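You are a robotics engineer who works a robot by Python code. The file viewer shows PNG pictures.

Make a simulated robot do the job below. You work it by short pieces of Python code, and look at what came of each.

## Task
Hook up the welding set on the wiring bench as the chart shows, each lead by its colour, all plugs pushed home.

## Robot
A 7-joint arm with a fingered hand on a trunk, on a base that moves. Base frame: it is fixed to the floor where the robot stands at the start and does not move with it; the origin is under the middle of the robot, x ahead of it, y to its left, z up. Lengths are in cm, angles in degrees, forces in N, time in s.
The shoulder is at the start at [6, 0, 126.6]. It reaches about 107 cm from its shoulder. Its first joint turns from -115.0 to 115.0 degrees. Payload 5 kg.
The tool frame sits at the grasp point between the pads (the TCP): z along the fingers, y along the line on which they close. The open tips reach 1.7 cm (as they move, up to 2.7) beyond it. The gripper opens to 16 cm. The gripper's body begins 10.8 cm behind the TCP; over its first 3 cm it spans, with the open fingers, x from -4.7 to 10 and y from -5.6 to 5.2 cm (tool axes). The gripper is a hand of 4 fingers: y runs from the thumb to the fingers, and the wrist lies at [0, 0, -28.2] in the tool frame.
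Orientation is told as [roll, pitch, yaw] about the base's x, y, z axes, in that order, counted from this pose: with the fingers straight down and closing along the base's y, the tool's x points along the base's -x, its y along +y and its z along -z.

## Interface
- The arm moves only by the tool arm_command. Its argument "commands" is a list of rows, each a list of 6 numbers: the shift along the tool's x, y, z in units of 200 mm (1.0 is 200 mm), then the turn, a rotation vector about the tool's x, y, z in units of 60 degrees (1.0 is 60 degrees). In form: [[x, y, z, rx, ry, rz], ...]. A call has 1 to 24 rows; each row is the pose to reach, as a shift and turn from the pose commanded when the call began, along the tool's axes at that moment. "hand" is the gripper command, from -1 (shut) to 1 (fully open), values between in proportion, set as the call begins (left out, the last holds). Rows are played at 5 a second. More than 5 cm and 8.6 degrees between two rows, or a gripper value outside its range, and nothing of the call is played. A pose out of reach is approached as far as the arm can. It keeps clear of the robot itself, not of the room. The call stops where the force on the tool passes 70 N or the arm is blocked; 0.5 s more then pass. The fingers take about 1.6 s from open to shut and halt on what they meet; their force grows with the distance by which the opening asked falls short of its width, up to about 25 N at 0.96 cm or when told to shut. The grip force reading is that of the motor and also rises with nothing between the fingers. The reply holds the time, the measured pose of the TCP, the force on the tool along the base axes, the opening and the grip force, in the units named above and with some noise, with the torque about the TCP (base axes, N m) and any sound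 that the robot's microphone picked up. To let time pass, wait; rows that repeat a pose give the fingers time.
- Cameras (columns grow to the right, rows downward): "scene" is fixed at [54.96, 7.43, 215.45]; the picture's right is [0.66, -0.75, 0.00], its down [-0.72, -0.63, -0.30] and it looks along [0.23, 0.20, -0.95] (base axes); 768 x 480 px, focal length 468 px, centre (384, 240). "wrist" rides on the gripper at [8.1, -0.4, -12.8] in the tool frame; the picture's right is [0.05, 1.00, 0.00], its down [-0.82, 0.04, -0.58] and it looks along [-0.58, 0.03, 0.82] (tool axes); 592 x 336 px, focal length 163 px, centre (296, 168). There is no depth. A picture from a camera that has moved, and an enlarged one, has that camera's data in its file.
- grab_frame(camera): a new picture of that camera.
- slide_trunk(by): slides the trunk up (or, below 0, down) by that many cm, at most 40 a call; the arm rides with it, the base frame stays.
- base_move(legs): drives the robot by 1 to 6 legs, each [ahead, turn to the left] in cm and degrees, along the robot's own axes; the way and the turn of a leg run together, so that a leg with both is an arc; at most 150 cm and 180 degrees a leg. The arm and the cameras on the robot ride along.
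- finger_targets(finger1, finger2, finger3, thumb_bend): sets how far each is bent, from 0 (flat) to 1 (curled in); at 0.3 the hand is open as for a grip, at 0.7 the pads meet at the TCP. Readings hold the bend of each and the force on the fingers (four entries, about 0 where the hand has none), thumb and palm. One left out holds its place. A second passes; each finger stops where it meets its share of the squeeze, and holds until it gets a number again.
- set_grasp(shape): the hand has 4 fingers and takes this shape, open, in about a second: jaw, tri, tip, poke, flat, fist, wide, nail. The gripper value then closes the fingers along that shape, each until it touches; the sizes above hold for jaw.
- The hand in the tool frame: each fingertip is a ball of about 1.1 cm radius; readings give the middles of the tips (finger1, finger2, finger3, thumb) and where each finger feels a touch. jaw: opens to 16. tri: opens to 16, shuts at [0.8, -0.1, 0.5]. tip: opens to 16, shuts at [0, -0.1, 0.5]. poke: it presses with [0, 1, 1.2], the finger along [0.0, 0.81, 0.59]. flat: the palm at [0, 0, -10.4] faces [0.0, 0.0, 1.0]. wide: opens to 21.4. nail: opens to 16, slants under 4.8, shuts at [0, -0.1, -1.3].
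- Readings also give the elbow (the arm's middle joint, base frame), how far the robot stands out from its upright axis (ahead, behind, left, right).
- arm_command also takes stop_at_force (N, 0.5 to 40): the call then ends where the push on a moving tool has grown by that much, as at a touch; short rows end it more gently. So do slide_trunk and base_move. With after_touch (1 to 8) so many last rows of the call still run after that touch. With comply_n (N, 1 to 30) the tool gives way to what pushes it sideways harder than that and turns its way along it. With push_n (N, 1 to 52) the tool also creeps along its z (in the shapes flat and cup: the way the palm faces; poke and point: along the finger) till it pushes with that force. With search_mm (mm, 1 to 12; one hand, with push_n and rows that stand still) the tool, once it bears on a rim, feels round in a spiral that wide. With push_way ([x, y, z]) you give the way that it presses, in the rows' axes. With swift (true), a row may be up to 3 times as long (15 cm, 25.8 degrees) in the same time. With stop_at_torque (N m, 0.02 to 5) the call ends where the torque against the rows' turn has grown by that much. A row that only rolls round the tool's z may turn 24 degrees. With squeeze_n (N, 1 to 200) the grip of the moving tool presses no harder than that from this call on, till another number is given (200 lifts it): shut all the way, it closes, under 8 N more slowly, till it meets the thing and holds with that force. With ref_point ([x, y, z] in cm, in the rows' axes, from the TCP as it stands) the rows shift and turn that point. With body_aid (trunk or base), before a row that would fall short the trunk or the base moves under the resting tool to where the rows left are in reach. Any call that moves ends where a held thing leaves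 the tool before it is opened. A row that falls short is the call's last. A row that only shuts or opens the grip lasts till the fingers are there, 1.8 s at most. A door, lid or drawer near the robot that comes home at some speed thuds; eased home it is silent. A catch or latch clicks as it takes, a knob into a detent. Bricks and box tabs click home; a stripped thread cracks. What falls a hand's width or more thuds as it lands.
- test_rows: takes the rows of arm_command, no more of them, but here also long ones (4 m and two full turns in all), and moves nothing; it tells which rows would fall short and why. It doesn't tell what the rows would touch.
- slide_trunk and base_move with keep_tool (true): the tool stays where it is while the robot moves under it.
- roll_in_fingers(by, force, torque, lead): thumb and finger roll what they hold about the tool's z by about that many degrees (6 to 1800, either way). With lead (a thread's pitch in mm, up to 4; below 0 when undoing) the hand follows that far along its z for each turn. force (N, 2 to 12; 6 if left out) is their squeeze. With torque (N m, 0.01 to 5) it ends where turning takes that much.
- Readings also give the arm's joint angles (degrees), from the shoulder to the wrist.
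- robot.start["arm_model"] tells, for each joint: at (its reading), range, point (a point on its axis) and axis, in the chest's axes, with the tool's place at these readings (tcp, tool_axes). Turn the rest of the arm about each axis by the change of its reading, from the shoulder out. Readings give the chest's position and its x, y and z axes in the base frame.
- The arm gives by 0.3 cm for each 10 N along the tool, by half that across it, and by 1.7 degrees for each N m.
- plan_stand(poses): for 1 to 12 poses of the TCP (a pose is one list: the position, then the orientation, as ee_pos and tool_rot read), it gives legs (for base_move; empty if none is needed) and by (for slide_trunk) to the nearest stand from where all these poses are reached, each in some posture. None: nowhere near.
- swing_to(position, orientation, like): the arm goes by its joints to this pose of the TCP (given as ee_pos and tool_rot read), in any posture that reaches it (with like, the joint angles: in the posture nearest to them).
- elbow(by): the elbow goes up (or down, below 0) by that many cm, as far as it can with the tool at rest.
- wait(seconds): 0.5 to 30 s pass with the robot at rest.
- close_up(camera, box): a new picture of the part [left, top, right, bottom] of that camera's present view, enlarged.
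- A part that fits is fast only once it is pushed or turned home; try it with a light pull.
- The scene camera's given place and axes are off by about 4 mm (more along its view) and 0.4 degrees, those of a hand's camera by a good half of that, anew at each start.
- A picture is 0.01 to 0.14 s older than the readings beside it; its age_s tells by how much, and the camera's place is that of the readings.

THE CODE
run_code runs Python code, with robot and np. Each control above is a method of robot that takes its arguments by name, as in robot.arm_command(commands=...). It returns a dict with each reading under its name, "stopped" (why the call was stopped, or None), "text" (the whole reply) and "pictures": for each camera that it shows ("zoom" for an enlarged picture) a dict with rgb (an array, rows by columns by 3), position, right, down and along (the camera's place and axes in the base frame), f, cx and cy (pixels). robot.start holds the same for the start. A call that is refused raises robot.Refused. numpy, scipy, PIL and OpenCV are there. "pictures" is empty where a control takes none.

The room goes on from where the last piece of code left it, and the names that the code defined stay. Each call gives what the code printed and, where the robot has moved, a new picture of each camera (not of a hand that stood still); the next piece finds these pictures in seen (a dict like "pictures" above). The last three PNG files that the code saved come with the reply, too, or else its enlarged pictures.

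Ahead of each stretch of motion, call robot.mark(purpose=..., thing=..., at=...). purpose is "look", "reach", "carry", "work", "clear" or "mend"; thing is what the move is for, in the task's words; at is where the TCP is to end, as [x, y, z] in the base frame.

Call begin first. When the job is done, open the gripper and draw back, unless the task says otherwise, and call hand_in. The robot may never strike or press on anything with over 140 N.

Request:
begin()

```text
The code runs in /workdir/runs/start0.
t: 0.0
ee_pos: [54.34, 2.87, 125.01]
tool_rot: [-0.1, 0.0, 0.0]
contact_force: [0.2, 1.1, -0.8]
moment: [-0.01, -0.01, -0.02]
width: 15.99
grasp_force: 0.1
shape: jaw
bend: [0.3, 0.3, 0.3, 0.3]
finger forces: [0.0, 0.0, 0.0, 0.1, 0.0, 0.1]
fingertips: [[2.94, 8.95, 0.67], [0.01, 9.05, 0.7], [-3.01, 8.95, 0.76], [-0.01, -9.15, 0.44]]
joint angles: [5.3, 10.0, 9.5, 101.8, -24.9, 80.9, -108.4]
elbow: [16.47, -0.42, 164.1]
trunk travel left (down, up): [-87.5, 11.5]
robot x, y, heading: [-0.11, 0.12, 0.3]
stands out: [60.2, 30.2, 34.5, 34.5]
chest position: [0.03, -0.08, 126.51]
chest axes: [[1.0, 0.0, 0.0], [0.0, 1.0, -0.0001], [0.0, 0.0001, 1.0]]
at 0 s; pictures: scene, wrist
```

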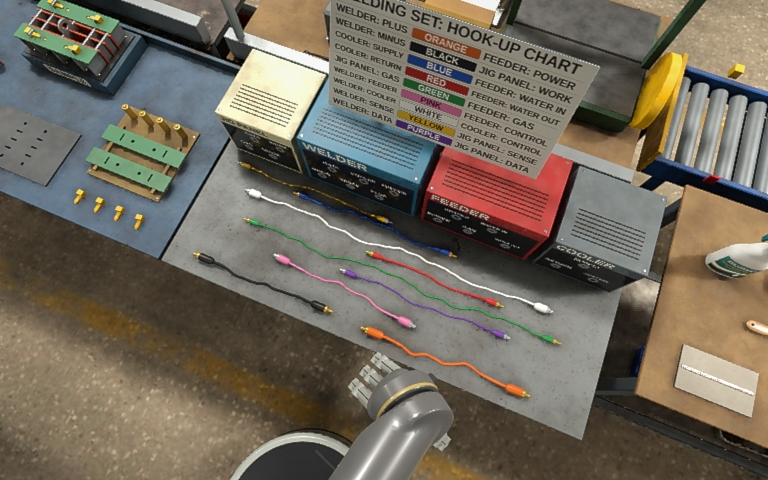

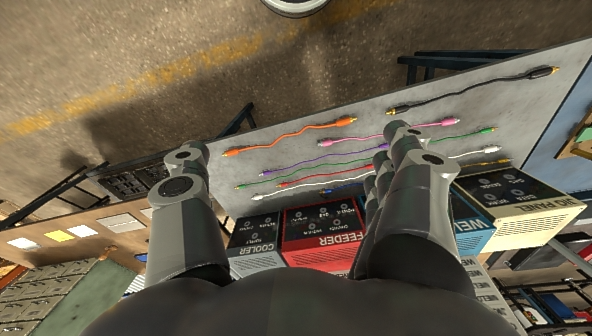

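```python
import numpy as np, json
from PIL import Image
print(robot.start.keys())
for k,v in robot.start.items():
    if k not in('pictures','text'): print(k, v)
for c,p in robot.start['pictures'].items():
    print(c,{k:v for k,v in p.items() if k!='rgb'})
def save(p,name):
    Image.fromarray(np.asarray(p['rgb']).astype(np.uint8)).save(name)
r=robot.close_up(camera='scene',box=[320,0,620,190]); print(r['text']); 
print({k:v for k,v in r['pictures']['zoom'].items() if k!='rgb'}, r['pictures']['zoom']['rgb'].shape)
save(r['pictures']['zoom'],'a.png')
r=robot.close_up(camera='scene',box=[210,100,430,240]);save(r['pictures']['zoom'],'b.png')
r=robot.close_up(camera='scene',box=[410,170,640,310]);save(r['pictures']['zoom'],'c.png')
```

```text
dict_keys(['stopped', 'text', 't', 'ee_pos', 'tool_rot', 'contact_force', 'moment', 'width', 'grasp_force', 'shape', 'bend', 'finger forces', 'fingertips', 'joint angles', 'elbow', 'trunk travel left (down, up)', 'robot x, y, heading', 'stands out', 'chest position', 'chest axes', 'pictures', 'arm_model'])
stopped None
t 0.0
ee_pos [54.34, 2.87, 125.01]
tool_rot [-0.1, 0.0, 0.0]
contact_force [0.2, 1.1, -0.8]
moment [-0.01, -0.01, -0.02]
width 15.99
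grasp_force 0.1
shape jaw
bend [0.3, 0.3, 0.3, 0.3]
finger forces [0.0, 0.0, 0.0, 0.1, 0.0, 0.1]
fingertips [[2.94, 8.95, 0.67], [0.01, 9.05, 0.7], [-3.01, 8.95, 0.76], [-0.01, -9.15, 0.44]]
joint angles [5.3, 10.0, 9.5, 101.8, -24.9, 80.9, -108.4]
elbow [16.47, -0.42, 164.1]
trunk travel left (down, up) [-87.5, 11.5]
robot x, y, heading [-0.11, 0.12, 0.3]
stands out [60.2, 30.2, 34.5, 34.5]
chest position [0.03, -0.08, 126.51]
chest axes [[1.0, 0.0, 0.0], [0.0, 1.0, -0.0001], [0.0, 0.0001, 1.0]]
arm_model {'at': [5.27, 9.96, 9.5, 101.82, -24.86, 80.9, -108.36], 'range': [[-112.0, 112.0], [-18.0, 155.0], [-147.0, 147.0], [2.0, 147.0], [-164.0, 164.0], [-164.0, 164.0], [-172.0, 172.0]], 'point': [[6.0, -0.01, -9.99], [5.99, -0.01, 0.01], [7.99, -0.2, 11.44], [16.54, -0.33, 37.44], [29.66, 0.63, 36.47], [54.42, 2.69, 26.62], [54.42, 2.69, 19.62]], 'axis': [[0.0, 0.0001, -1.0], [0.0919, 0.9958, 0.0001], [0.1722, -0.016, 0.9849], [-0.0713, 0.997, 0.0286], [0.9264, 0.0768, -0.3687], [0.2727, 0.8219, -0.5001], [0.0001, 0.0, -1.0]], 'slides': [False, False, False, False, False, False, False], 'tcp': [54.42, 2.69, -1.56], 'tool_axes': [[-1.0, 0.0, -0.0001], [0.0, 1.0, 0.0], [0.0001, 0.0, -1.0]]}
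scene {'position': array([ 54.96,   7.43, 215.45]), 'right': array([ 0.6593, -0.7519,  0.    ]), 'down': array([-0.7167, -0.6284, -0.3024]), 'along': array([ 0.2274,  0.1993, -0.9532]), 'f': 468.5, 'cx': 384.0, 'cy': 240.0, 'age_s': 0.093}
wrist {'position': array([ 46.27,   2.27, 137.8 ]), 'right': array([-5.160e-02,  9.987e-01,  7.000e-04]), 'down': array([0.8147, 0.0417, 0.5785]), 'along': array([ 0.5776,  0.0303, -0.8157]), 'f': 163.0, 'cx': 296.0, 'cy': 168.0, 'age_s': 0.02}
2.53 times; it has an f, cx and cy of its own
{'position': array([ 54.96,   7.43, 215.45]), 'right': array([ 0.6593, -0.7519,  0.    ]), 'down': array([-0.7167, -0.6284, -0.3024]), 'along': array([ 0.2274,  0.1993, -0.9532]), 'f': 1183.5, 'cx': 166.7, 'cy': 606.3, 'age_s': 0.093} (480, 768, 3)
at 0 s; pictures: a.png, b.png, c.png
```

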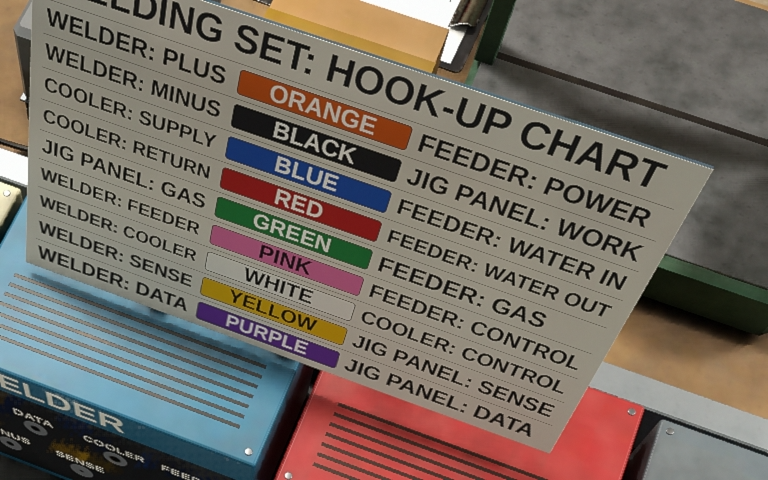

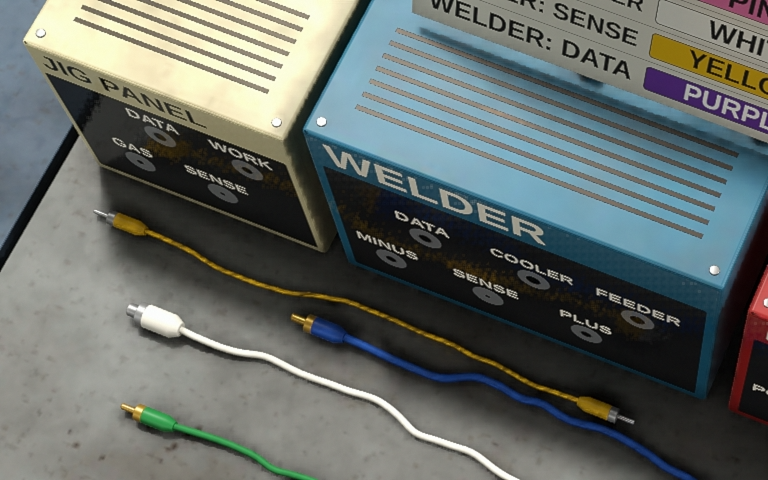

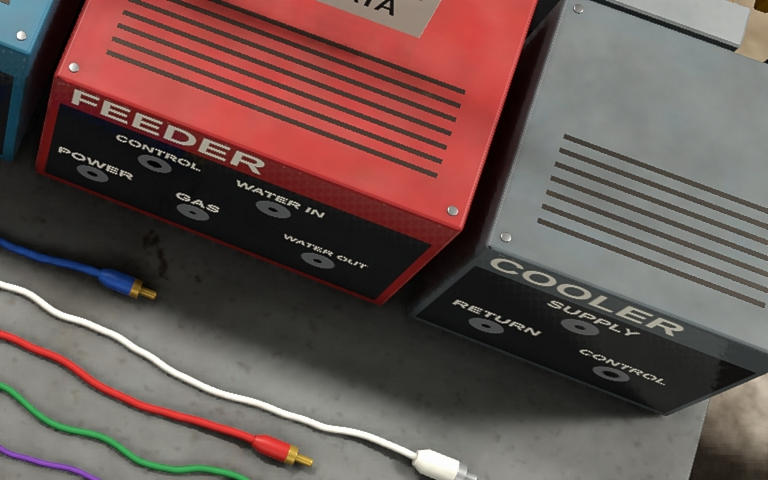

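```python
def zoom(cam,box,name=None):
    r=robot.close_up(camera=cam,box=[int(b) for b in box]); p=r['pictures']['zoom']
    if name: save(p,name)
    return p
Z={}
Z['a']=zoom('scene',[180,200,350,330],'a.png')
Z['b']=zoom('scene',[330,230,570,410],'b.png')
Z['c']=zoom('scene',[150,60,660,450],'c.png')
```

```text
at 0 s; pictures: a.png, b.png, c.png
```

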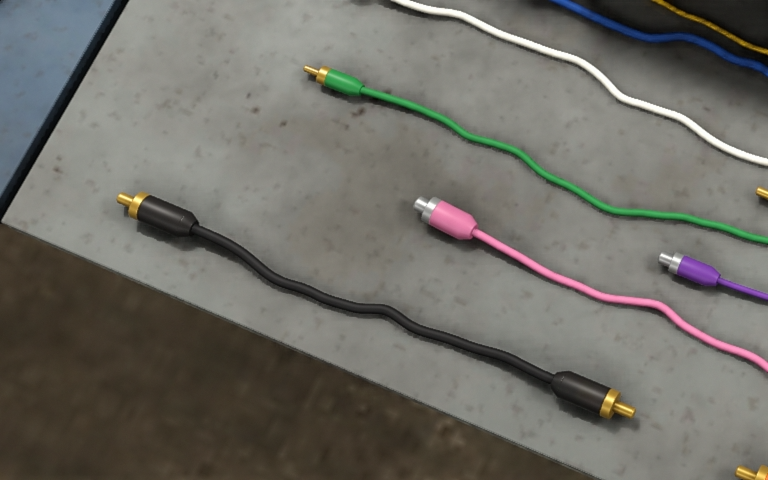

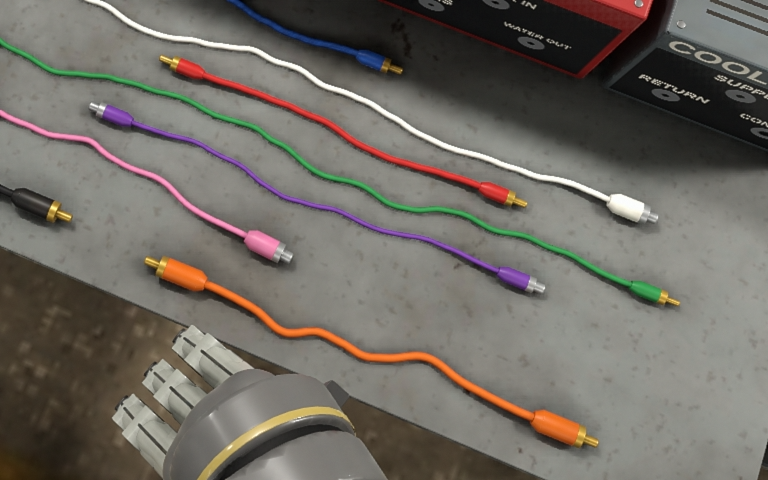

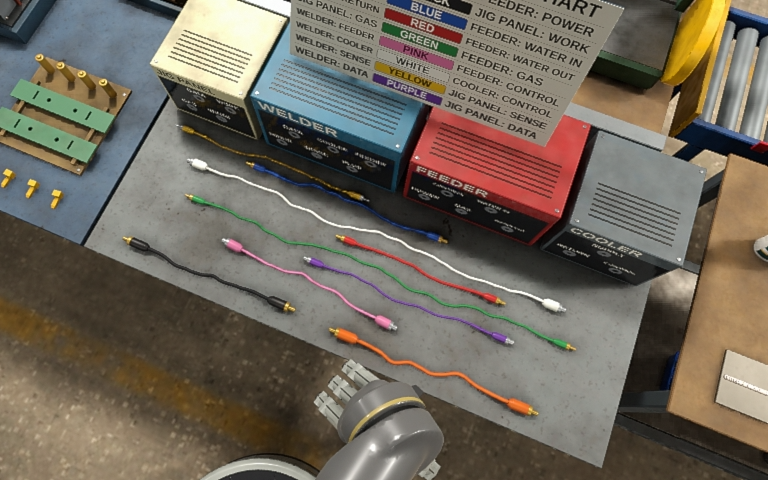

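```python
Z['w1']=zoom('wrist',[210,170,390,280],'a.png')
Z['w2']=zoom('wrist',[420,130,592,250],'b.png')
Z['w3']=zoom('wrist',[200,90,400,210],'c.png')
```

```text
at 0 s; pictures: a.png, b.png, c.png
```

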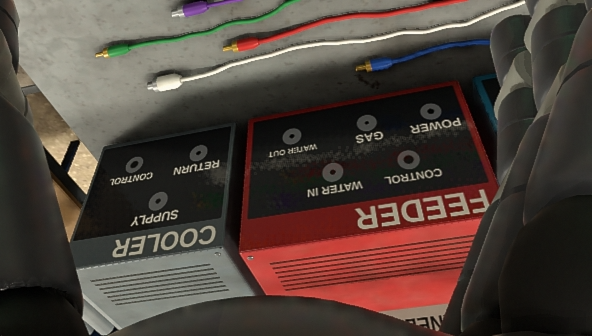

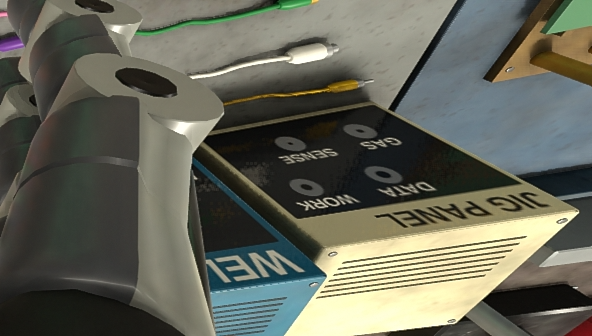

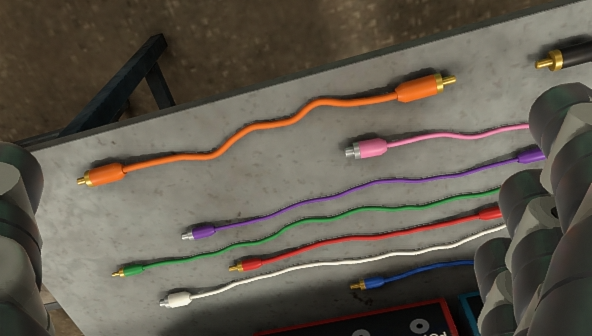

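```python
def ray(p,u,v):
    d=np.array(p['along'])+np.array(p['right'])*(u-p['cx'])/p['f']+np.array(p['down'])*(v-p['cy'])/p['f']
    return np.array(p['position'],float), d/np.linalg.norm(d)
def tri(rays):
    A=np.zeros((3,3));b=np.zeros(3)
    for o,d in rays:
        M=np.eye(3)-np.outer(d,d);A+=M;b+=M@o
    x=np.linalg.solve(A,b)
    return x,[round(float(np.linalg.norm(np.cross(x-o,d))),2) for o,d in rays]
def proj(p,X):
    d=np.asarray(X,float)-p['position']
    z=d@p['along']
    return np.stack([p['cx']+p['f']*(d@p['right'])/z,p['cy']+p['f']*(d@p['down'])/z],-1)
def onz(p,u,v,z):
    o,d=ray(p,u,v);return o+d*(z-o[2])/d[2]
np.set_printoptions(precision=2,suppress=True,linewidth=150)
Z['s1']=zoom('scene',[210,100,430,240]);Z['s2']=zoom('scene',[410,170,640,310])
pairs={'orangeR tip':(('b',598,442),('w3',77,181)),'orangeL tip':(('b',146,261),('w3',456,78)),
'pinkR':(('b',293,258),('w3',345,152)),'purpleR':(('b',545,289),('w3',182,236)),'greenR':(('b',680,303),('w3',112,274)),
'redR':(('b',527,204),('w3',229,268)),'whiteR':(('b',658,218),('w3',160,302)),'blueR':(('b',403,71),('w3',350,287)),'blackR':(('b',71,218),('w3',535,65)),
'F power':(('s2',92,173),('w1',430,111)),'F gas':(('s2',193,212),('w1',366,123)),'F wout':(('s2',318,260),('w1',292,136)),'F ctl':(('s2',154,163),('w1',408,159)),'F win':(('s2',273,209),('w1',332,172)),
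'C ret':(('s2',486,326),('w1',198,153)),'C sup':(('s2',579,327),('w1',158,201)),'C ctl':(('s2',611,373),('w1',135,164)),
'J data':(('s1',160,136),('w2',383,175)),'J work':(('s1',246,169),('w2',306,187)),'J gas':(('s1',140,161),('w2',360,131)),'J sense':(('s1',223,193),('w2',290,144)),
'yellowL':(('s1',95,211),('w2',374,82)),'whiteL':(('s1',127,310),('w2',339,48)),
}
for k,v in pairs.items():
    print(k,*tri([ray(Z[a],u,w) for a,u,w in v]))
```

```text
orangeR tip [ 78.71 -23.08  85.74] [0.5, 0.5]
orangeL tip [62.6  22.83 85.44] [0.16, 0.16]
pinkR [73.09 11.54 84.43] [0.02, 0.02]
purpleR [ 87.58 -10.26  85.03] [0.31, 0.31]
greenR [ 95.39 -21.48  85.33] [0.39, 0.39]
redR [93.47 -3.58 84.95] [0.28, 0.28]
whiteR [101.14 -14.77  85.28] [0.36, 0.36]
blueR [96.19 15.34 85.25] [0.15, 0.15]
blackR [60.78 31.72 84.95] [0.12, 0.12]
F power [99.64 26.05 89.65] [0.16, 0.16]
F gas [102.5   17.32  89.79] [0.2, 0.2]
F wout [106.08   6.8   89.7 ] [0.2, 0.2]
F ctl [101.07  21.73  96.81] [0.19, 0.19]
F win [104.21  12.04  96.94] [0.25, 0.25]
C ret [110.51  -7.18  89.94] [0.3, 0.3]
C sup [112.02 -11.88  97.12] [0.32, 0.32]
C ctl [114.06 -17.19  89.73] [0.28, 0.28]
J data [81.27 79.38 97.48] [0.12, 0.12]
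J work [83.9  71.99 97.24] [0.07, 0.07]
J gas [79.97 83.3  90.32] [0.16, 0.16]
J sense [82.59 75.64 90.32] [0.13, 0.13]
yellowL [74.64 85.03 86.48] [0.17, 0.17]
whiteL [69.8  75.69 86.96] [0.2, 0.2]
at 0 s; pictures: 011_zoom.png, 012_zoom.png
```

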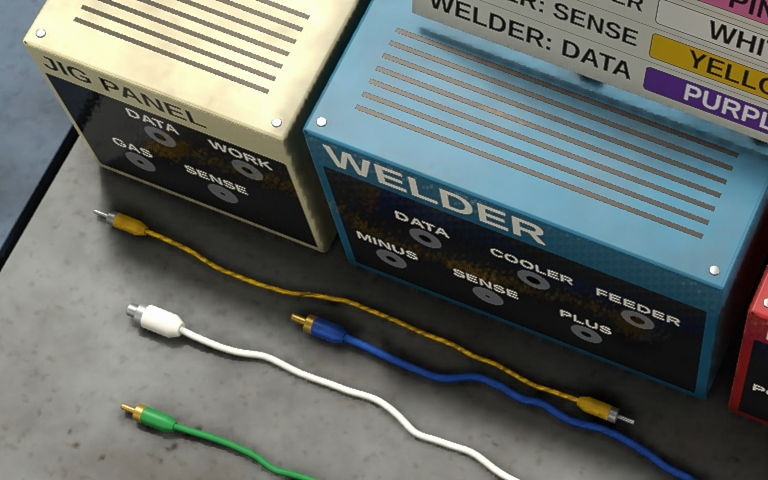

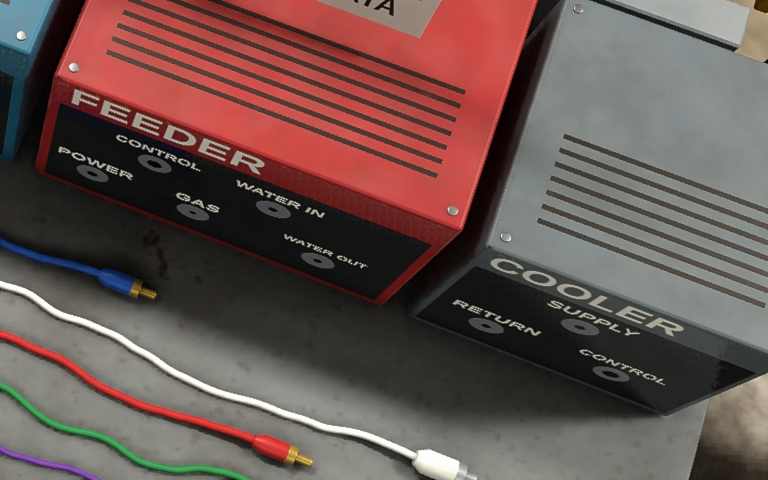

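```python
import cv2
S3={k:tri([ray(Z[a],u,w) for a,u,w in v])[0] for k,v in pairs.items() if k[1]==' '}
P=np.array(list(S3.values()))
c=P[:,:2].mean(0);U,s,Vt=np.linalg.svd(P[:,:2]-c);t=Vt[0]*np.sign(Vt[0][1]);n=np.array([t[1],-t[0]])
print(np.degrees(np.arctan2(n[1],n[0])),(P[:,:2]@n),(P[:,:2]@t))
PHI=np.arctan2(n[1],n[0])
RB=np.array([[np.cos(PHI),-np.sin(PHI),0],[np.sin(PHI),np.cos(PHI),0],[0,0,1]])  # bench->base
def B2W(p): return np.asarray(p,float)@RB.T
def W2B(p): return np.asarray(p,float)@RB
import os,glob
def tiles():
    T=[]
    for (x,y) in [(150,130),(150,220),(290,170),(290,260),(290,340),(430,200),(430,280),(430,350)]:
        T.append(robot.close_up(camera='scene',box=[x,y,x+192,y+120])['pictures']['zoom'])
    return T
def ortho(T,z,name,sc=10,a0=58,a1=108,s0=-66,s1=66):
    aa=a1-np.arange(int((a1-a0)*sc))/sc; ss=s1-np.arange(int((s1-s0)*sc))/sc
    A,S=np.meshgrid(aa,ss,indexing='ij')
    X=B2W(np.stack([A,S,np.full_like(A,z)],-1))
    out=np.zeros(A.shape+(3,),np.uint8)
    for p in T:
        uv=proj(p,X).astype(np.float32);h,w=p['rgb'].shape[:2]
        m=(uv[...,0]>1)&(uv[...,0]<w-2)&(uv[...,1]>1)&(uv[...,1]<h-2)&(((X-p['position'])@p['along'])>0)
        im=cv2.remap(np.ascontiguousarray(p['rgb']).astype(np.uint8),uv[...,0]-.5,uv[...,1]-.5,cv2.INTER_LINEAR)
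        out[m]=im[m]
    for a in range(int(np.ceil(a0/10))*10,int(a1),10):
        y=int((a1-a)*sc);cv2.line(out,(0,y),(12,y),(255,255,0),1);cv2.putText(out,str(a),(14,y+4),0,.4,(255,255,0),1)
    for s_ in range(int(np.ceil(s0/10))*10,int(s1),10):
        x=int((s1-s_)*sc);cv2.line(out,(x,out.shape[0]),(x,out.shape[0]-12),(255,255,0),1);cv2.putText(out,str(s_),(x-10,out.shape[0]-15),0,.4,(255,255,0),1)
    Image.fromarray(out).save(name);return out
T0=tiles()
o=ortho([robot.start['pictures']['scene']]+T0,85.0,'a.png')
print(Z['s1']['position'])
for k,(u,v) in {'W data':(425,238),'W cooler':(533,280),'W feeder':(637,320),'W minus':(393,258),'W sense':(488,296),'W plus':(586,334)}.items():
    o_,d=ray(Z['s1'],u,v);ob,db=W2B(o_),W2B(d)
    S3[k]=B2W(ob+db*((P[:,:2]@n).mean()-ob[0])/db[0])
for k in S3: print(k,W2B(S3[k]))
```

```text
18.70867254366907 [102.73 102.64 102.65 102.7  102.57 102.37 102.29 102.52 102.44 102.56 102.46 102.48] [ -7.29 -16.47 -27.58 -11.84 -22.02 -42.25 -47.19 -52.87  49.12  41.27  53.25  45.15]
[ 54.96   7.43 215.45]
F power [102.73  -7.29  89.65]
F gas [102.64 -16.47  89.79]
F wout [102.65 -27.58  89.7 ]
F ctl [102.7  -11.84  96.81]
F win [102.57 -22.02  96.94]
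C ret [102.37 -42.25  89.94]
C sup [102.29 -47.19  97.12]
C ctl [102.52 -52.87  89.73]
J data [102.44  49.12  97.48]
J work [102.56  41.27  97.24]
J gas [102.46  53.25  90.32]
J sense [102.48  45.15  90.32]
W data [102.53  25.01  97.27]
W cooler [102.53  15.49  97.12]
W feeder [102.53   6.45  97.07]
W minus [102.53  28.8   90.49]
W sense [102.53  19.97  90.17]
W plus [102.53  10.94  90.1 ]
at 0 s; pictures: a.png
```

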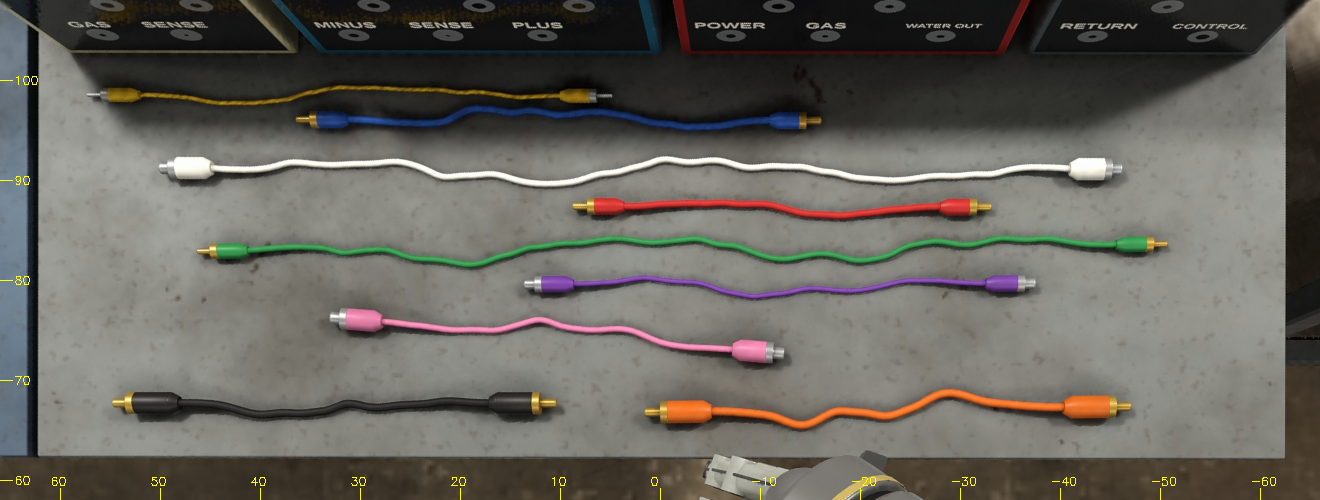

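```python
zoom('wrist',[120,100,480,300],'a.png')
zoom('scene',[335,340,495,460],'b.png')
ims=[]
sp=robot.start['pictures']['scene']
for (a,s_) in [(98.6,54),(96,33.5),(91.2,47),(87.3,5.5),(83,43),(79.6,10.5),(76,30),(67.8,51)]:
    u,v=proj(sp,B2W([a,s_,85]))
    p=robot.close_up(camera='scene',box=[int(u-32),int(v-20),int(u+32),int(v+20)])['pictures']['zoom']
    ims.append(ortho([p],85,'tmp.png',sc=40,a0=a-2.5,a1=a+2.5,s0=s_-5,s1=s_+5)[:200,:400])
os.remove('tmp.png')
Image.fromarray(np.vstack([np.hstack(ims[i:i+2]) for i in (0,2,4,6)])).save('c.png')
```

```text
at 0 s; pictures: a.png, b.png, c.png
```

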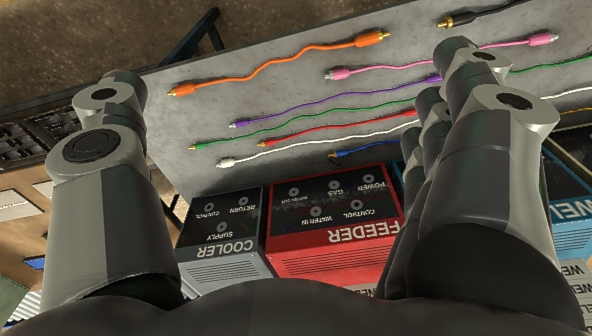

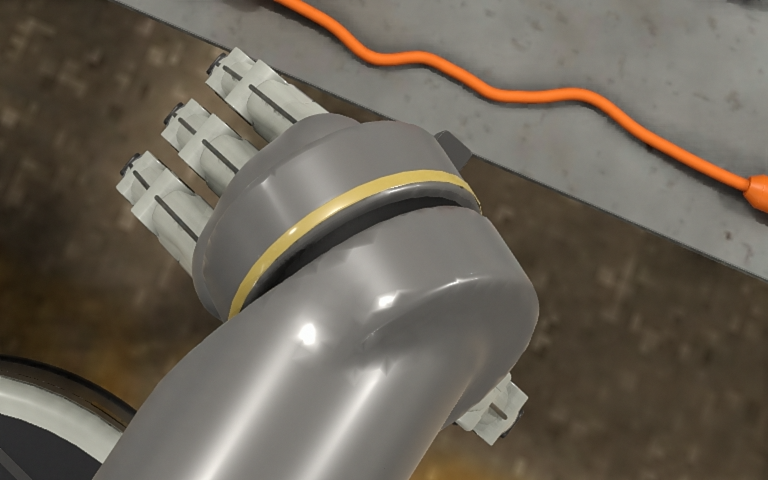

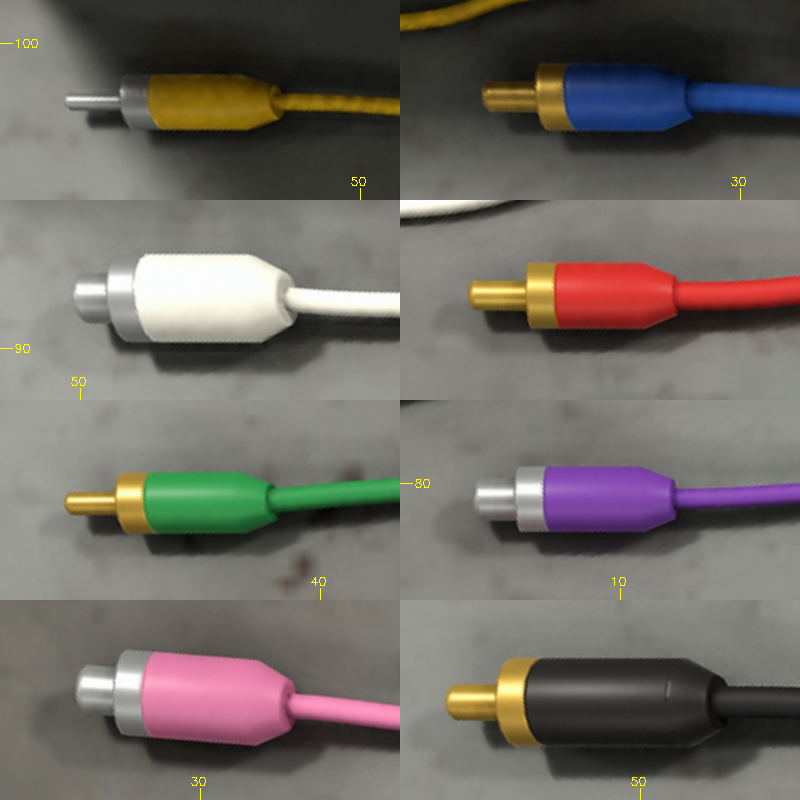

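```python
from scipy.spatial.transform import Rotation as Ro
from scipy.optimize import least_squares
AM=robot.start['arm_model'];Q0=np.array(AM['at']);QR=np.array(AM['range']);PT=np.array(AM['point']);AX=np.array(AM['axis']);AX/=np.linalg.norm(AX,axis=1)[:,None]
def rod(a,t):
    K=np.array([[0,-a[2],a[1]],[a[2],0,-a[0]],[-a[1],a[0],0]]);return np.eye(3)+np.sin(t)*K+(1-np.cos(t))*K@K
def fk(q,full=False):
    R=np.eye(3);p=np.zeros(3);pts=[];axs=[]
    for i in range(7):
        pts.append(R@PT[i]+p);axs.append(R@AX[i])
        Ri=rod(AX[i],np.radians(q[i]-Q0[i]));p=p+R@(PT[i]-Ri@PT[i]);R=R@Ri
    o=(R@np.array(AM['tcp'])+p,R@np.array(AM['tool_axes']).T)
    return o+(np.array(pts),np.array(axs)) if full else o
R00=np.diag([-1.,1,-1])
def rpy2R(r): return Ro.from_euler('xyz',r,degrees=True).as_matrix()@R00
def R2rpy(R): return Ro.from_matrix(R@R00.T).as_euler('xyz',degrees=True)
def Rx(d): return Ro.from_euler('x',d,degrees=True).as_matrix()
def Ry(d): return Ro.from_euler('y',d,degrees=True).as_matrix()
def Rz(d): return Ro.from_euler('z',d,degrees=True).as_matrix()
def toolR(yaw,tilt,roll=0):   # bench axes; plug points along yaw; hand leans back from the tip
    return Rz(yaw)@Rx(roll)@Ry(-tilt)@R00
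print(toolR(0,40))
def ik(p,R,q,lim=True,it=60):
    q=np.array(q,float)
    for k in range(it):
        pp,RR,pts,axs=fk(q,True)
        e=np.r_[(p-pp)/30,Ro.from_matrix(R@RR.T).as_rotvec()]
        if np.linalg.norm(e)<1e-4:break
        J=np.vstack([np.cross(axs,pp-pts).T/30,axs.T])
        dq=J.T@np.linalg.solve(J@J.T+1e-3*np.eye(6),e)
        q+=np.degrees(dq)*min(1,0.3/np.abs(dq).max())
        if lim:q=np.clip(q,QR[:,0],QR[:,1])
    return q,np.linalg.norm(e)
def path_ik(poses,q,chest,head,lim=False):
    Rc=Rz(head);out=[]
    p0,R0=fk(q);p0=Rc@p0+chest;R0=Rc@R0
    for p,R in poses:
        rv=Ro.from_matrix(R@R0.T).as_rotvec()
        for t in np.linspace(0,1,13)[1:]:
            q,e=ik(Rc.T@(p0+(p-p0)*t-chest),Rc.T@Ro.from_rotvec(rv*t).as_matrix()@R0,q,lim)
        p0,R0=np.array(p,float),R;out.append((q.copy(),e))
    return out
chest=np.array([24,0,126.5])
for nm,p,yaw in [('yelL',[98.6,54,85],90),('yelR',[98.4,8,85],-90),('redL',[87,5,85],90),('redR',[87,-30,85],-90),('orL',[67,-3,85],90),('orR',[67,-43,85],-90),('blkL',[68,51,85],90),('blkR',[68,14,85],-90),('grR',[84,-47,85],-90),('sockL',[100,53,90],0),('sockM',[100,0,90],0),('sockR',[100,-53,90],0)]:
    o=path_ik([(np.array([85,0,105.]),toolR(0,38)),(np.array(p,float),toolR(yaw,38))],Q0,chest,0)
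    print(nm,o[-1][0].round(0),round(o[-1][1],3))
```

```text
[[-0.77  0.    0.64]
 [ 0.    1.    0.  ]
 [-0.64  0.   -0.77]]
yelL [ -15.  101.   75.   27.  -62.   58. -171.] 0.052
yelR [-42. 100. -76.  43.  21.  90. -17.] 0.0
redL [  18.   64.    7.   88. -122.  -55.  -35.] 0.0
redR [-28.  88. -61.  88.  41.  38. -43.] 0.0
orL [  25.   55.   -4.  119. -108.  -52.  -70.] 0.0
orR [  3.  65. -35. 114.  42.  -9. -54.] 0.0
blkL [-20.  63.  26. 104. -67. -12. -77.] 0.0
blkR [-92.  93. -65. 107.  38.  73. -19.] 0.0
grR [ -5.  84. -54.  81.  35.  27. -49.] 0.0
sockL [-62.  90. -56.  40.  23.  44. -56.] 0.0
sockM [ -5.  53.  -6. 103.  -7. -17. -70.] 0.0
sockR [  64.   94.   69.   40.  -64.   48. -142.] 0.0
at 0 s; pictures: none, as the robot has not moved
```

```python
def show(r,keys=('t','stopped','ee_pos','tool_rot','contact_force','moment','width','grasp_force','bend','finger forces','fingertips','joint angles','elbow')):
    for k in keys:
        if k in r: print(k,r[k],end=' | ')
    print()
robot.mark(purpose='reach',thing='wiring bench',at=[76,27,125])
r=robot.base_move(legs=[[9,28],[16.5,-9.6]]);print(r['text'])
r=robot.set_grasp(shape='nail');print(r['text'])
last=r
```

```text
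t: 3.3
ee_pos: [74.4, 28.16, 124.99]
tool_rot: [0.0, 0.0, 18.2]
contact_force: [0.6, -0.1, 0.0]
moment: [0.01, -0.01, -0.02]
width: 15.99
grasp_force: 0.0
shape: jaw
bend: [0.3, 0.3, 0.3, 0.3]
finger forces: [0.0, 0.1, 0.0, 0.1, 0.0, 0.1]
fingertips: [[2.99, 9.01, 0.67], [0.02, 9.0, 0.57], [-2.97, 9.03, 0.63], [-0.01, -9.15, 0.44]]
joint angles: [5.3, 10.0, 9.5, 101.8, -24.9, 80.9, -108.4]
elbow: [39.65, 13.57, 164.06]
trunk travel left (down, up): [-87.5, 11.5]
robot x, y, heading: [23.66, 8.29, 18.2]
stands out: [60.2, 30.2, 34.5, 34.5]
chest position: [23.48, 8.64, 126.61]
chest axes: [[0.9497, 0.3131, 0.0003], [-0.3131, 0.9497, -0.0002], [-0.0003, 0.0001, 1.0]]
t: 4.2
ee_pos: [74.42, 28.16, 124.97]
tool_rot: [0.0, 0.0, 18.2]
contact_force: [0.5, 0.1, -0.6]
moment: [0.01, 0.0, -0.02]
width: 15.99
grasp_force: 0.1
shape: nail
bend: [0.02, 0.3, 0.02, 0.27]
finger forces: [0.0, 0.0, 0.0, 0.0, 0.1, 0.1]
fingertips: [[2.99, 12.45, -1.4], [0.02, 9.0, 0.57], [-3.02, 12.36, -1.44], [0.03, -9.34, 0.39]]
joint angles: [5.3, 10.0, 9.5, 101.8, -24.9, 80.9, -108.4]
elbow: [39.65, 13.57, 164.06]
trunk travel left (down, up): [-87.5, 11.5]
robot x, y, heading: [23.65, 8.29, 18.3]
stands out: [60.2, 30.2, 34.5, 34.5]
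chest position: [23.51, 8.63, 126.61]
chest axes: [[0.9497, 0.3133, -0.0001], [-0.3133, 0.9497, -0.0001], [0.0001, 0.0001, 1.0]]
at 4 s; pictures: scene, wrist
```

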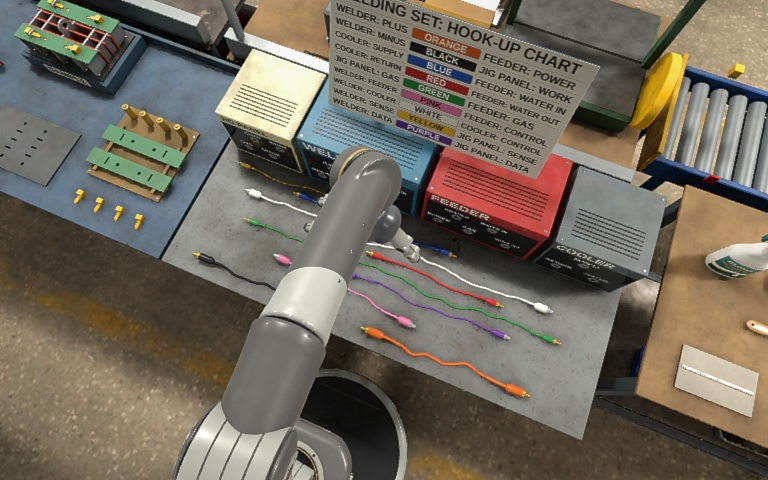

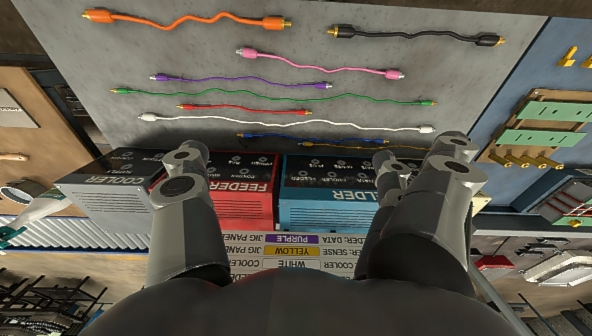

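```python
Z['v1']=zoom('wrist',[170,140,400,200],'a.png')
Z['v2']=zoom('wrist',[270,95,470,185],'b.png')
Z['v3']=zoom('wrist',[70,0,310,150],'c.png')
wp1=seen['wrist']
print(W2B(last['ee_pos']),W2B(last['chest position']))
```

```text
[ 79.52   2.8  124.97] [ 25.04   0.63 126.61]
at 4 s; pictures: a.png, b.png, c.png
```

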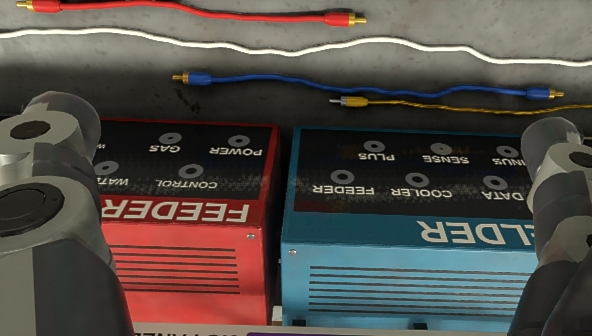

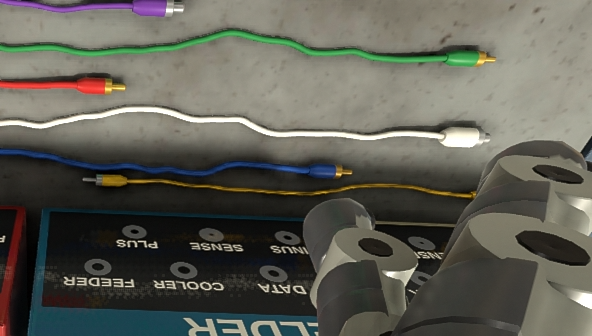

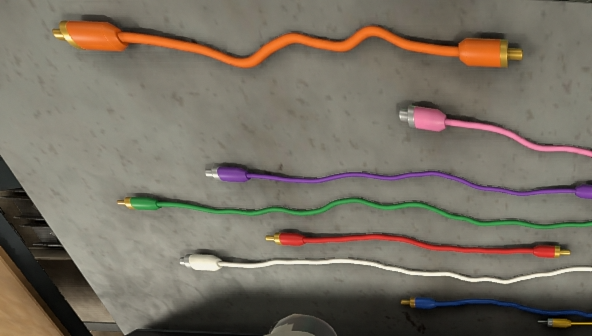

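```python
OBS=[]
def addobs(name,p,u,v,sig=1.0):
    cam='scene' if p['position'][2]>200 else 'wrist'
    OBS.append(dict(n=name,cam=cam,p={k:p[k] for k in p if k!='rgb'},uv=np.array([u,v],float),sig=sig))
for k,v in pairs.items():
    for a,u,w in v: addobs(k,Z[a],u,w,1.5)
for k,(u,v) in {'W data':(425,238),'W cooler':(533,280),'W feeder':(637,320),'W minus':(393,258),'W sense':(488,296),'W plus':(586,334)}.items(): addobs(k,Z['s1'],u,v,1.5)
for k,uv in {'F gas':(170,138),'F power':(239,141),'F ctl':(191,171),'W plus':(374,147),'W sense':(441,149),'W feeder':(343,176),'W cooler':(418,180),'W data':(496,182),'blueR':(172,77),'redR':(14,5)}.items(): addobs(k,Z['v1'],*uv,1.5)
for k,uv in {'W plus':(133,232),'W sense':(211,235),'W minus':(287,238),'W feeder':(97,268),'W cooler':(183,270),'W data':(273,273),'whiteL':(490,138),'J sense':(422,244)}.items(): addobs(k,Z['v2'],*uv,1.5)
for k,uv in {'orangeR tip':(53,33),'orangeL tip':(522,54),'pinkR':(399,115),'purpleR':(206,172),'greenR':(117,202),'redR':(266,238),'whiteR':(180,261),'blueR':(401,302)}.items(): addobs(k,Z['v3'],*uv,1.5)
CAL={'scene':np.zeros(6),'wrist':np.zeros(6)}
def fix(p,cal=None):
    cam='scene' if p['position'][2]>200 else 'wrist'
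    c=(cal or CAL)[cam]
    Rc=np.array([p['right'],p['down'],p['along']]).T
    u,_,vt=np.linalg.svd(Rc);Rc=u@vt
    R2=Rc@Ro.from_rotvec(np.radians(c[3:])).as_matrix()
    q=dict(p);q['position']=p['position']+Rc@c[:3];q['right'],q['down'],q['along']=R2.T
    return q
PTS={}
def bundle(verbose=True):
    global CAL
    names=sorted({o['n'] for o in OBS});names=[n for n in names if sum(o['n']==n for o in OBS)>1]
    ob=[o for o in OBS if o['n'] in names];idx=np.array([names.index(o['n']) for o in ob])
    X0=np.array([PTS[n] if n in PTS else tri([ray(o['p'],*o['uv']) for o in ob if o['n']==n])[0] for n in names])
    keys=sorted({tuple(np.round(o['p']['position'],2)) for o in ob if o['cam']=='wrist'})
    ki=np.array([keys.index(tuple(np.round(o['p']['position'],2))) if o['cam']=='wrist' else -1 for o in ob])
    Rc=np.array([[o['p']['right'],o['p']['down'],o['p']['along']] for o in ob]);pos=np.array([o['p']['position'] for o in ob])
    f=np.array([o['p']['f'] for o in ob]);cc=np.array([[o['p']['cx'],o['p']['cy']] for o in ob]);uv=np.array([o['uv'] for o in ob]);sg=np.array([o['sig'] for o in ob])
    isw=ki>=0;nk=len(keys);N=len(names)
    socks=[i for i,n in enumerate(names) if n[1]==' ']
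    low=[i for i in socks if W2B(X0[i])[2]<93.5];up=[i for i in socks if i not in low]
    def res(x):
        X=x[12:12+3*N].reshape(-1,3);D=np.vstack([x[12+3*N:].reshape(-1,6),np.zeros((1,6))])
        c=np.where(isw[:,None],x[6:12],x[:6])+D[ki]
        d=np.einsum('nij,nj->ni',Rc,X[idx]-pos)-c[:,:3]
        d=Ro.from_rotvec(np.radians(c[:,3:])).inv().apply(d)
        e=(cc+f[:,None]*d[:,:2]/d[:,2:]-uv)/sg[:,None]
        return np.r_[e.ravel(),x[:6]/[.35,.35,.6,.3,.3,.3],x[6:12]/[.2,.2,.3,.2,.2,.2],(D[:-1]/[.04,.04,.04,.06,.06,.06]).ravel(),(X[low,2]-X[low,2].mean())/.04,(X[up,2]-X[up,2].mean())/.04]
    s=least_squares(res,np.r_[CAL['scene'],CAL['wrist'],X0.ravel(),np.zeros(6*nk)],loss='soft_l1',f_scale=2)
    CAL={'scene':s.x[:6],'wrist':s.x[6:12]}
    for n,X in zip(names,s.x[12:12+3*N].reshape(-1,3)):PTS[n]=X
    e=s.fun[:2*len(ob)].reshape(-1,2)
    print('rms',np.sqrt((e**2).mean()).round(2),CAL,[(ob[i]['n'],e[i]) for i in range(len(ob)) if np.abs(e[i]).max()>2.5])
    if verbose:
        for n in names: print(n,W2B(PTS[n]))
bundle()
```

```text
rms 0.3 {'scene': array([ 0.1 ,  0.11, -0.4 , -0.08,  0.01,  0.29]), 'wrist': array([ 0.13,  0.05,  0.17, -0.23,  0.  ,  0.06])} []
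C ctl [101.72 -52.6   90.82]
C ret [101.7  -42.11  90.83]
C sup [101.71 -47.07  97.79]
F ctl [101.98 -11.98  97.79]
F gas [101.92 -16.54  90.82]
F power [101.98  -7.48  90.82]
F win [101.91 -22.05  97.79]
F wout [101.87 -27.56  90.82]
J data [102.41  48.75  97.79]
J gas [102.38  52.75  90.82]
J sense [102.36  44.7   90.83]
J work [102.35  40.77  97.79]
W cooler [102.13  15.09  97.79]
W data [102.18  24.62  97.79]
W feeder [102.07   6.06  97.79]
W minus [102.28  28.51  90.82]
W plus [102.11  10.52  90.83]
W sense [102.15  19.57  90.83]
blackR [67.46 10.08 86.31]
blueR [ 95.27 -16.38  86.49]
greenR [ 82.91 -50.6   86.39]
orangeL tip [66.35  1.23 86.82]
orangeR tip [ 66.78 -46.68  86.96]
pinkR [ 72.2  -12.61  86.7 ]
purpleR [ 79.   -37.46  86.49]
redR [ 86.61 -33.12  86.64]
whiteL [90.39 48.88 87.41]
whiteR [ 90.25 -46.04  86.75]
yellowL [97.94 56.14 86.93]
at 4 s; pictures: none, as the robot has not moved
```

```python
robot.mark(purpose='reach',thing='yellow lead',at=[74.4,28.2,125])
r=robot.set_grasp(shape='tip');show(r)
r=robot.finger_targets(finger2=0.63,thumb_bend=0.63,finger3=1.0);show(r);last=r
```

```text
t 5.1 | stopped None | ee_pos [74.43, 28.16, 124.97] | tool_rot [0.0, 0.0, 18.2] | contact_force [0.1, -0.6, -0.1] | moment [-0.01, -0.01, 0.03] | width 15.99 | grasp_force 0.0 | bend [0.02, 0.3, 0.02, 0.3] | finger forces [0.0, 0.0, 0.0, 0.0, 0.1, 0.1] | fingertips [[3.05, 12.31, -1.37], [0.02, 9.0, 0.57], [-3.01, 12.32, -1.31], [0.03, -9.34, 0.39]] | joint angles [5.3, 10.0, 9.5, 101.8, -24.9, 80.9, -108.4] | elbow [39.65, 13.57, 164.06] | 
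t 6.4 | stopped None | ee_pos [74.42, 28.16, 124.97] | tool_rot [0.0, 0.0, 18.2] | contact_force [1.0, -0.4, -1.0] | moment [-0.01, -0.01, 0.01] | width 17.11 | grasp_force 0.0 | bend [0.02, 0.49, 0.32, 0.35] | finger forces [0.0, 0.0, 0.1, 0.0, 0.1, 0.1] | fingertips [[3.05, 12.31, -1.37], [-0.04, 4.98, 1.5], [-2.98, 8.37, 1.15], [0.0, -5.82, 1.31]] | joint angles [5.3, 10.0, 9.5, 101.8, -24.9, 80.9, -108.4] | elbow [39.65, 13.57, 164.06] |
at 6 s; pictures: scene, wrist
```

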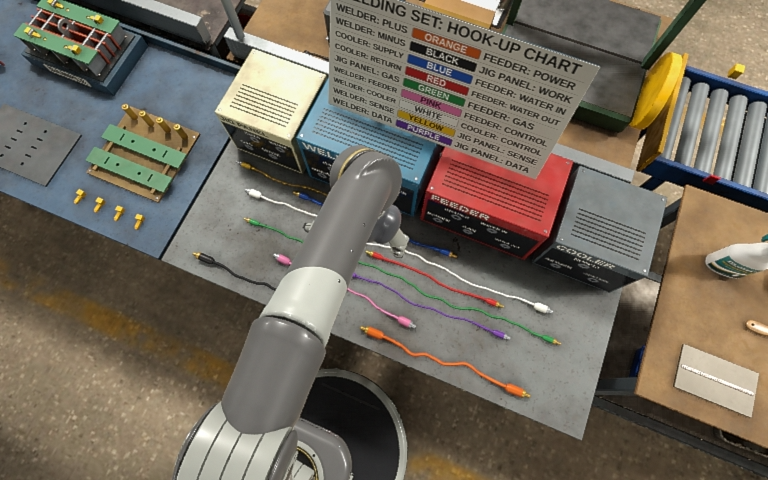

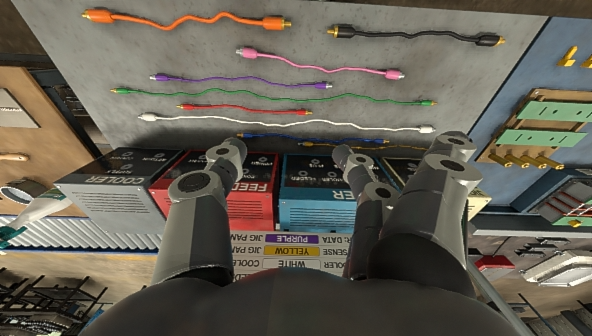

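```python
r=robot.grab_frame(camera='wrist');print(r['text']);print(r.keys());save(r['pictures']['wrist'],'a.png')
r=robot.wait(seconds=0.5);show(r)
```

```text
taken
dict_keys(['stopped', 'text', 'taken', 'pictures'])
t 6.9 | stopped None | ee_pos [74.43, 28.15, 124.97] | tool_rot [0.0, 0.0, 18.2] | contact_force [-0.7, -0.1, 0.4] | moment [0.02, 0.01, -0.03] | width 15.85 | grasp_force 0.0 | bend [0.02, 0.55, 0.43, 0.63] | finger forces [0.0, 0.0, 0.0, 0.0, 0.0, 0.0] | fingertips [[3.05, 12.31, -1.37], [-0.01, 3.71, 1.29], [-3.05, 6.09, 1.66], [0.02, -4.64, 1.25]] | joint angles [5.3, 10.0, 9.5, 101.8, -24.9, 80.9, -108.4] | elbow [39.65, 13.57, 164.06] |
at 7 s; pictures: scene, wrist, a.png
```

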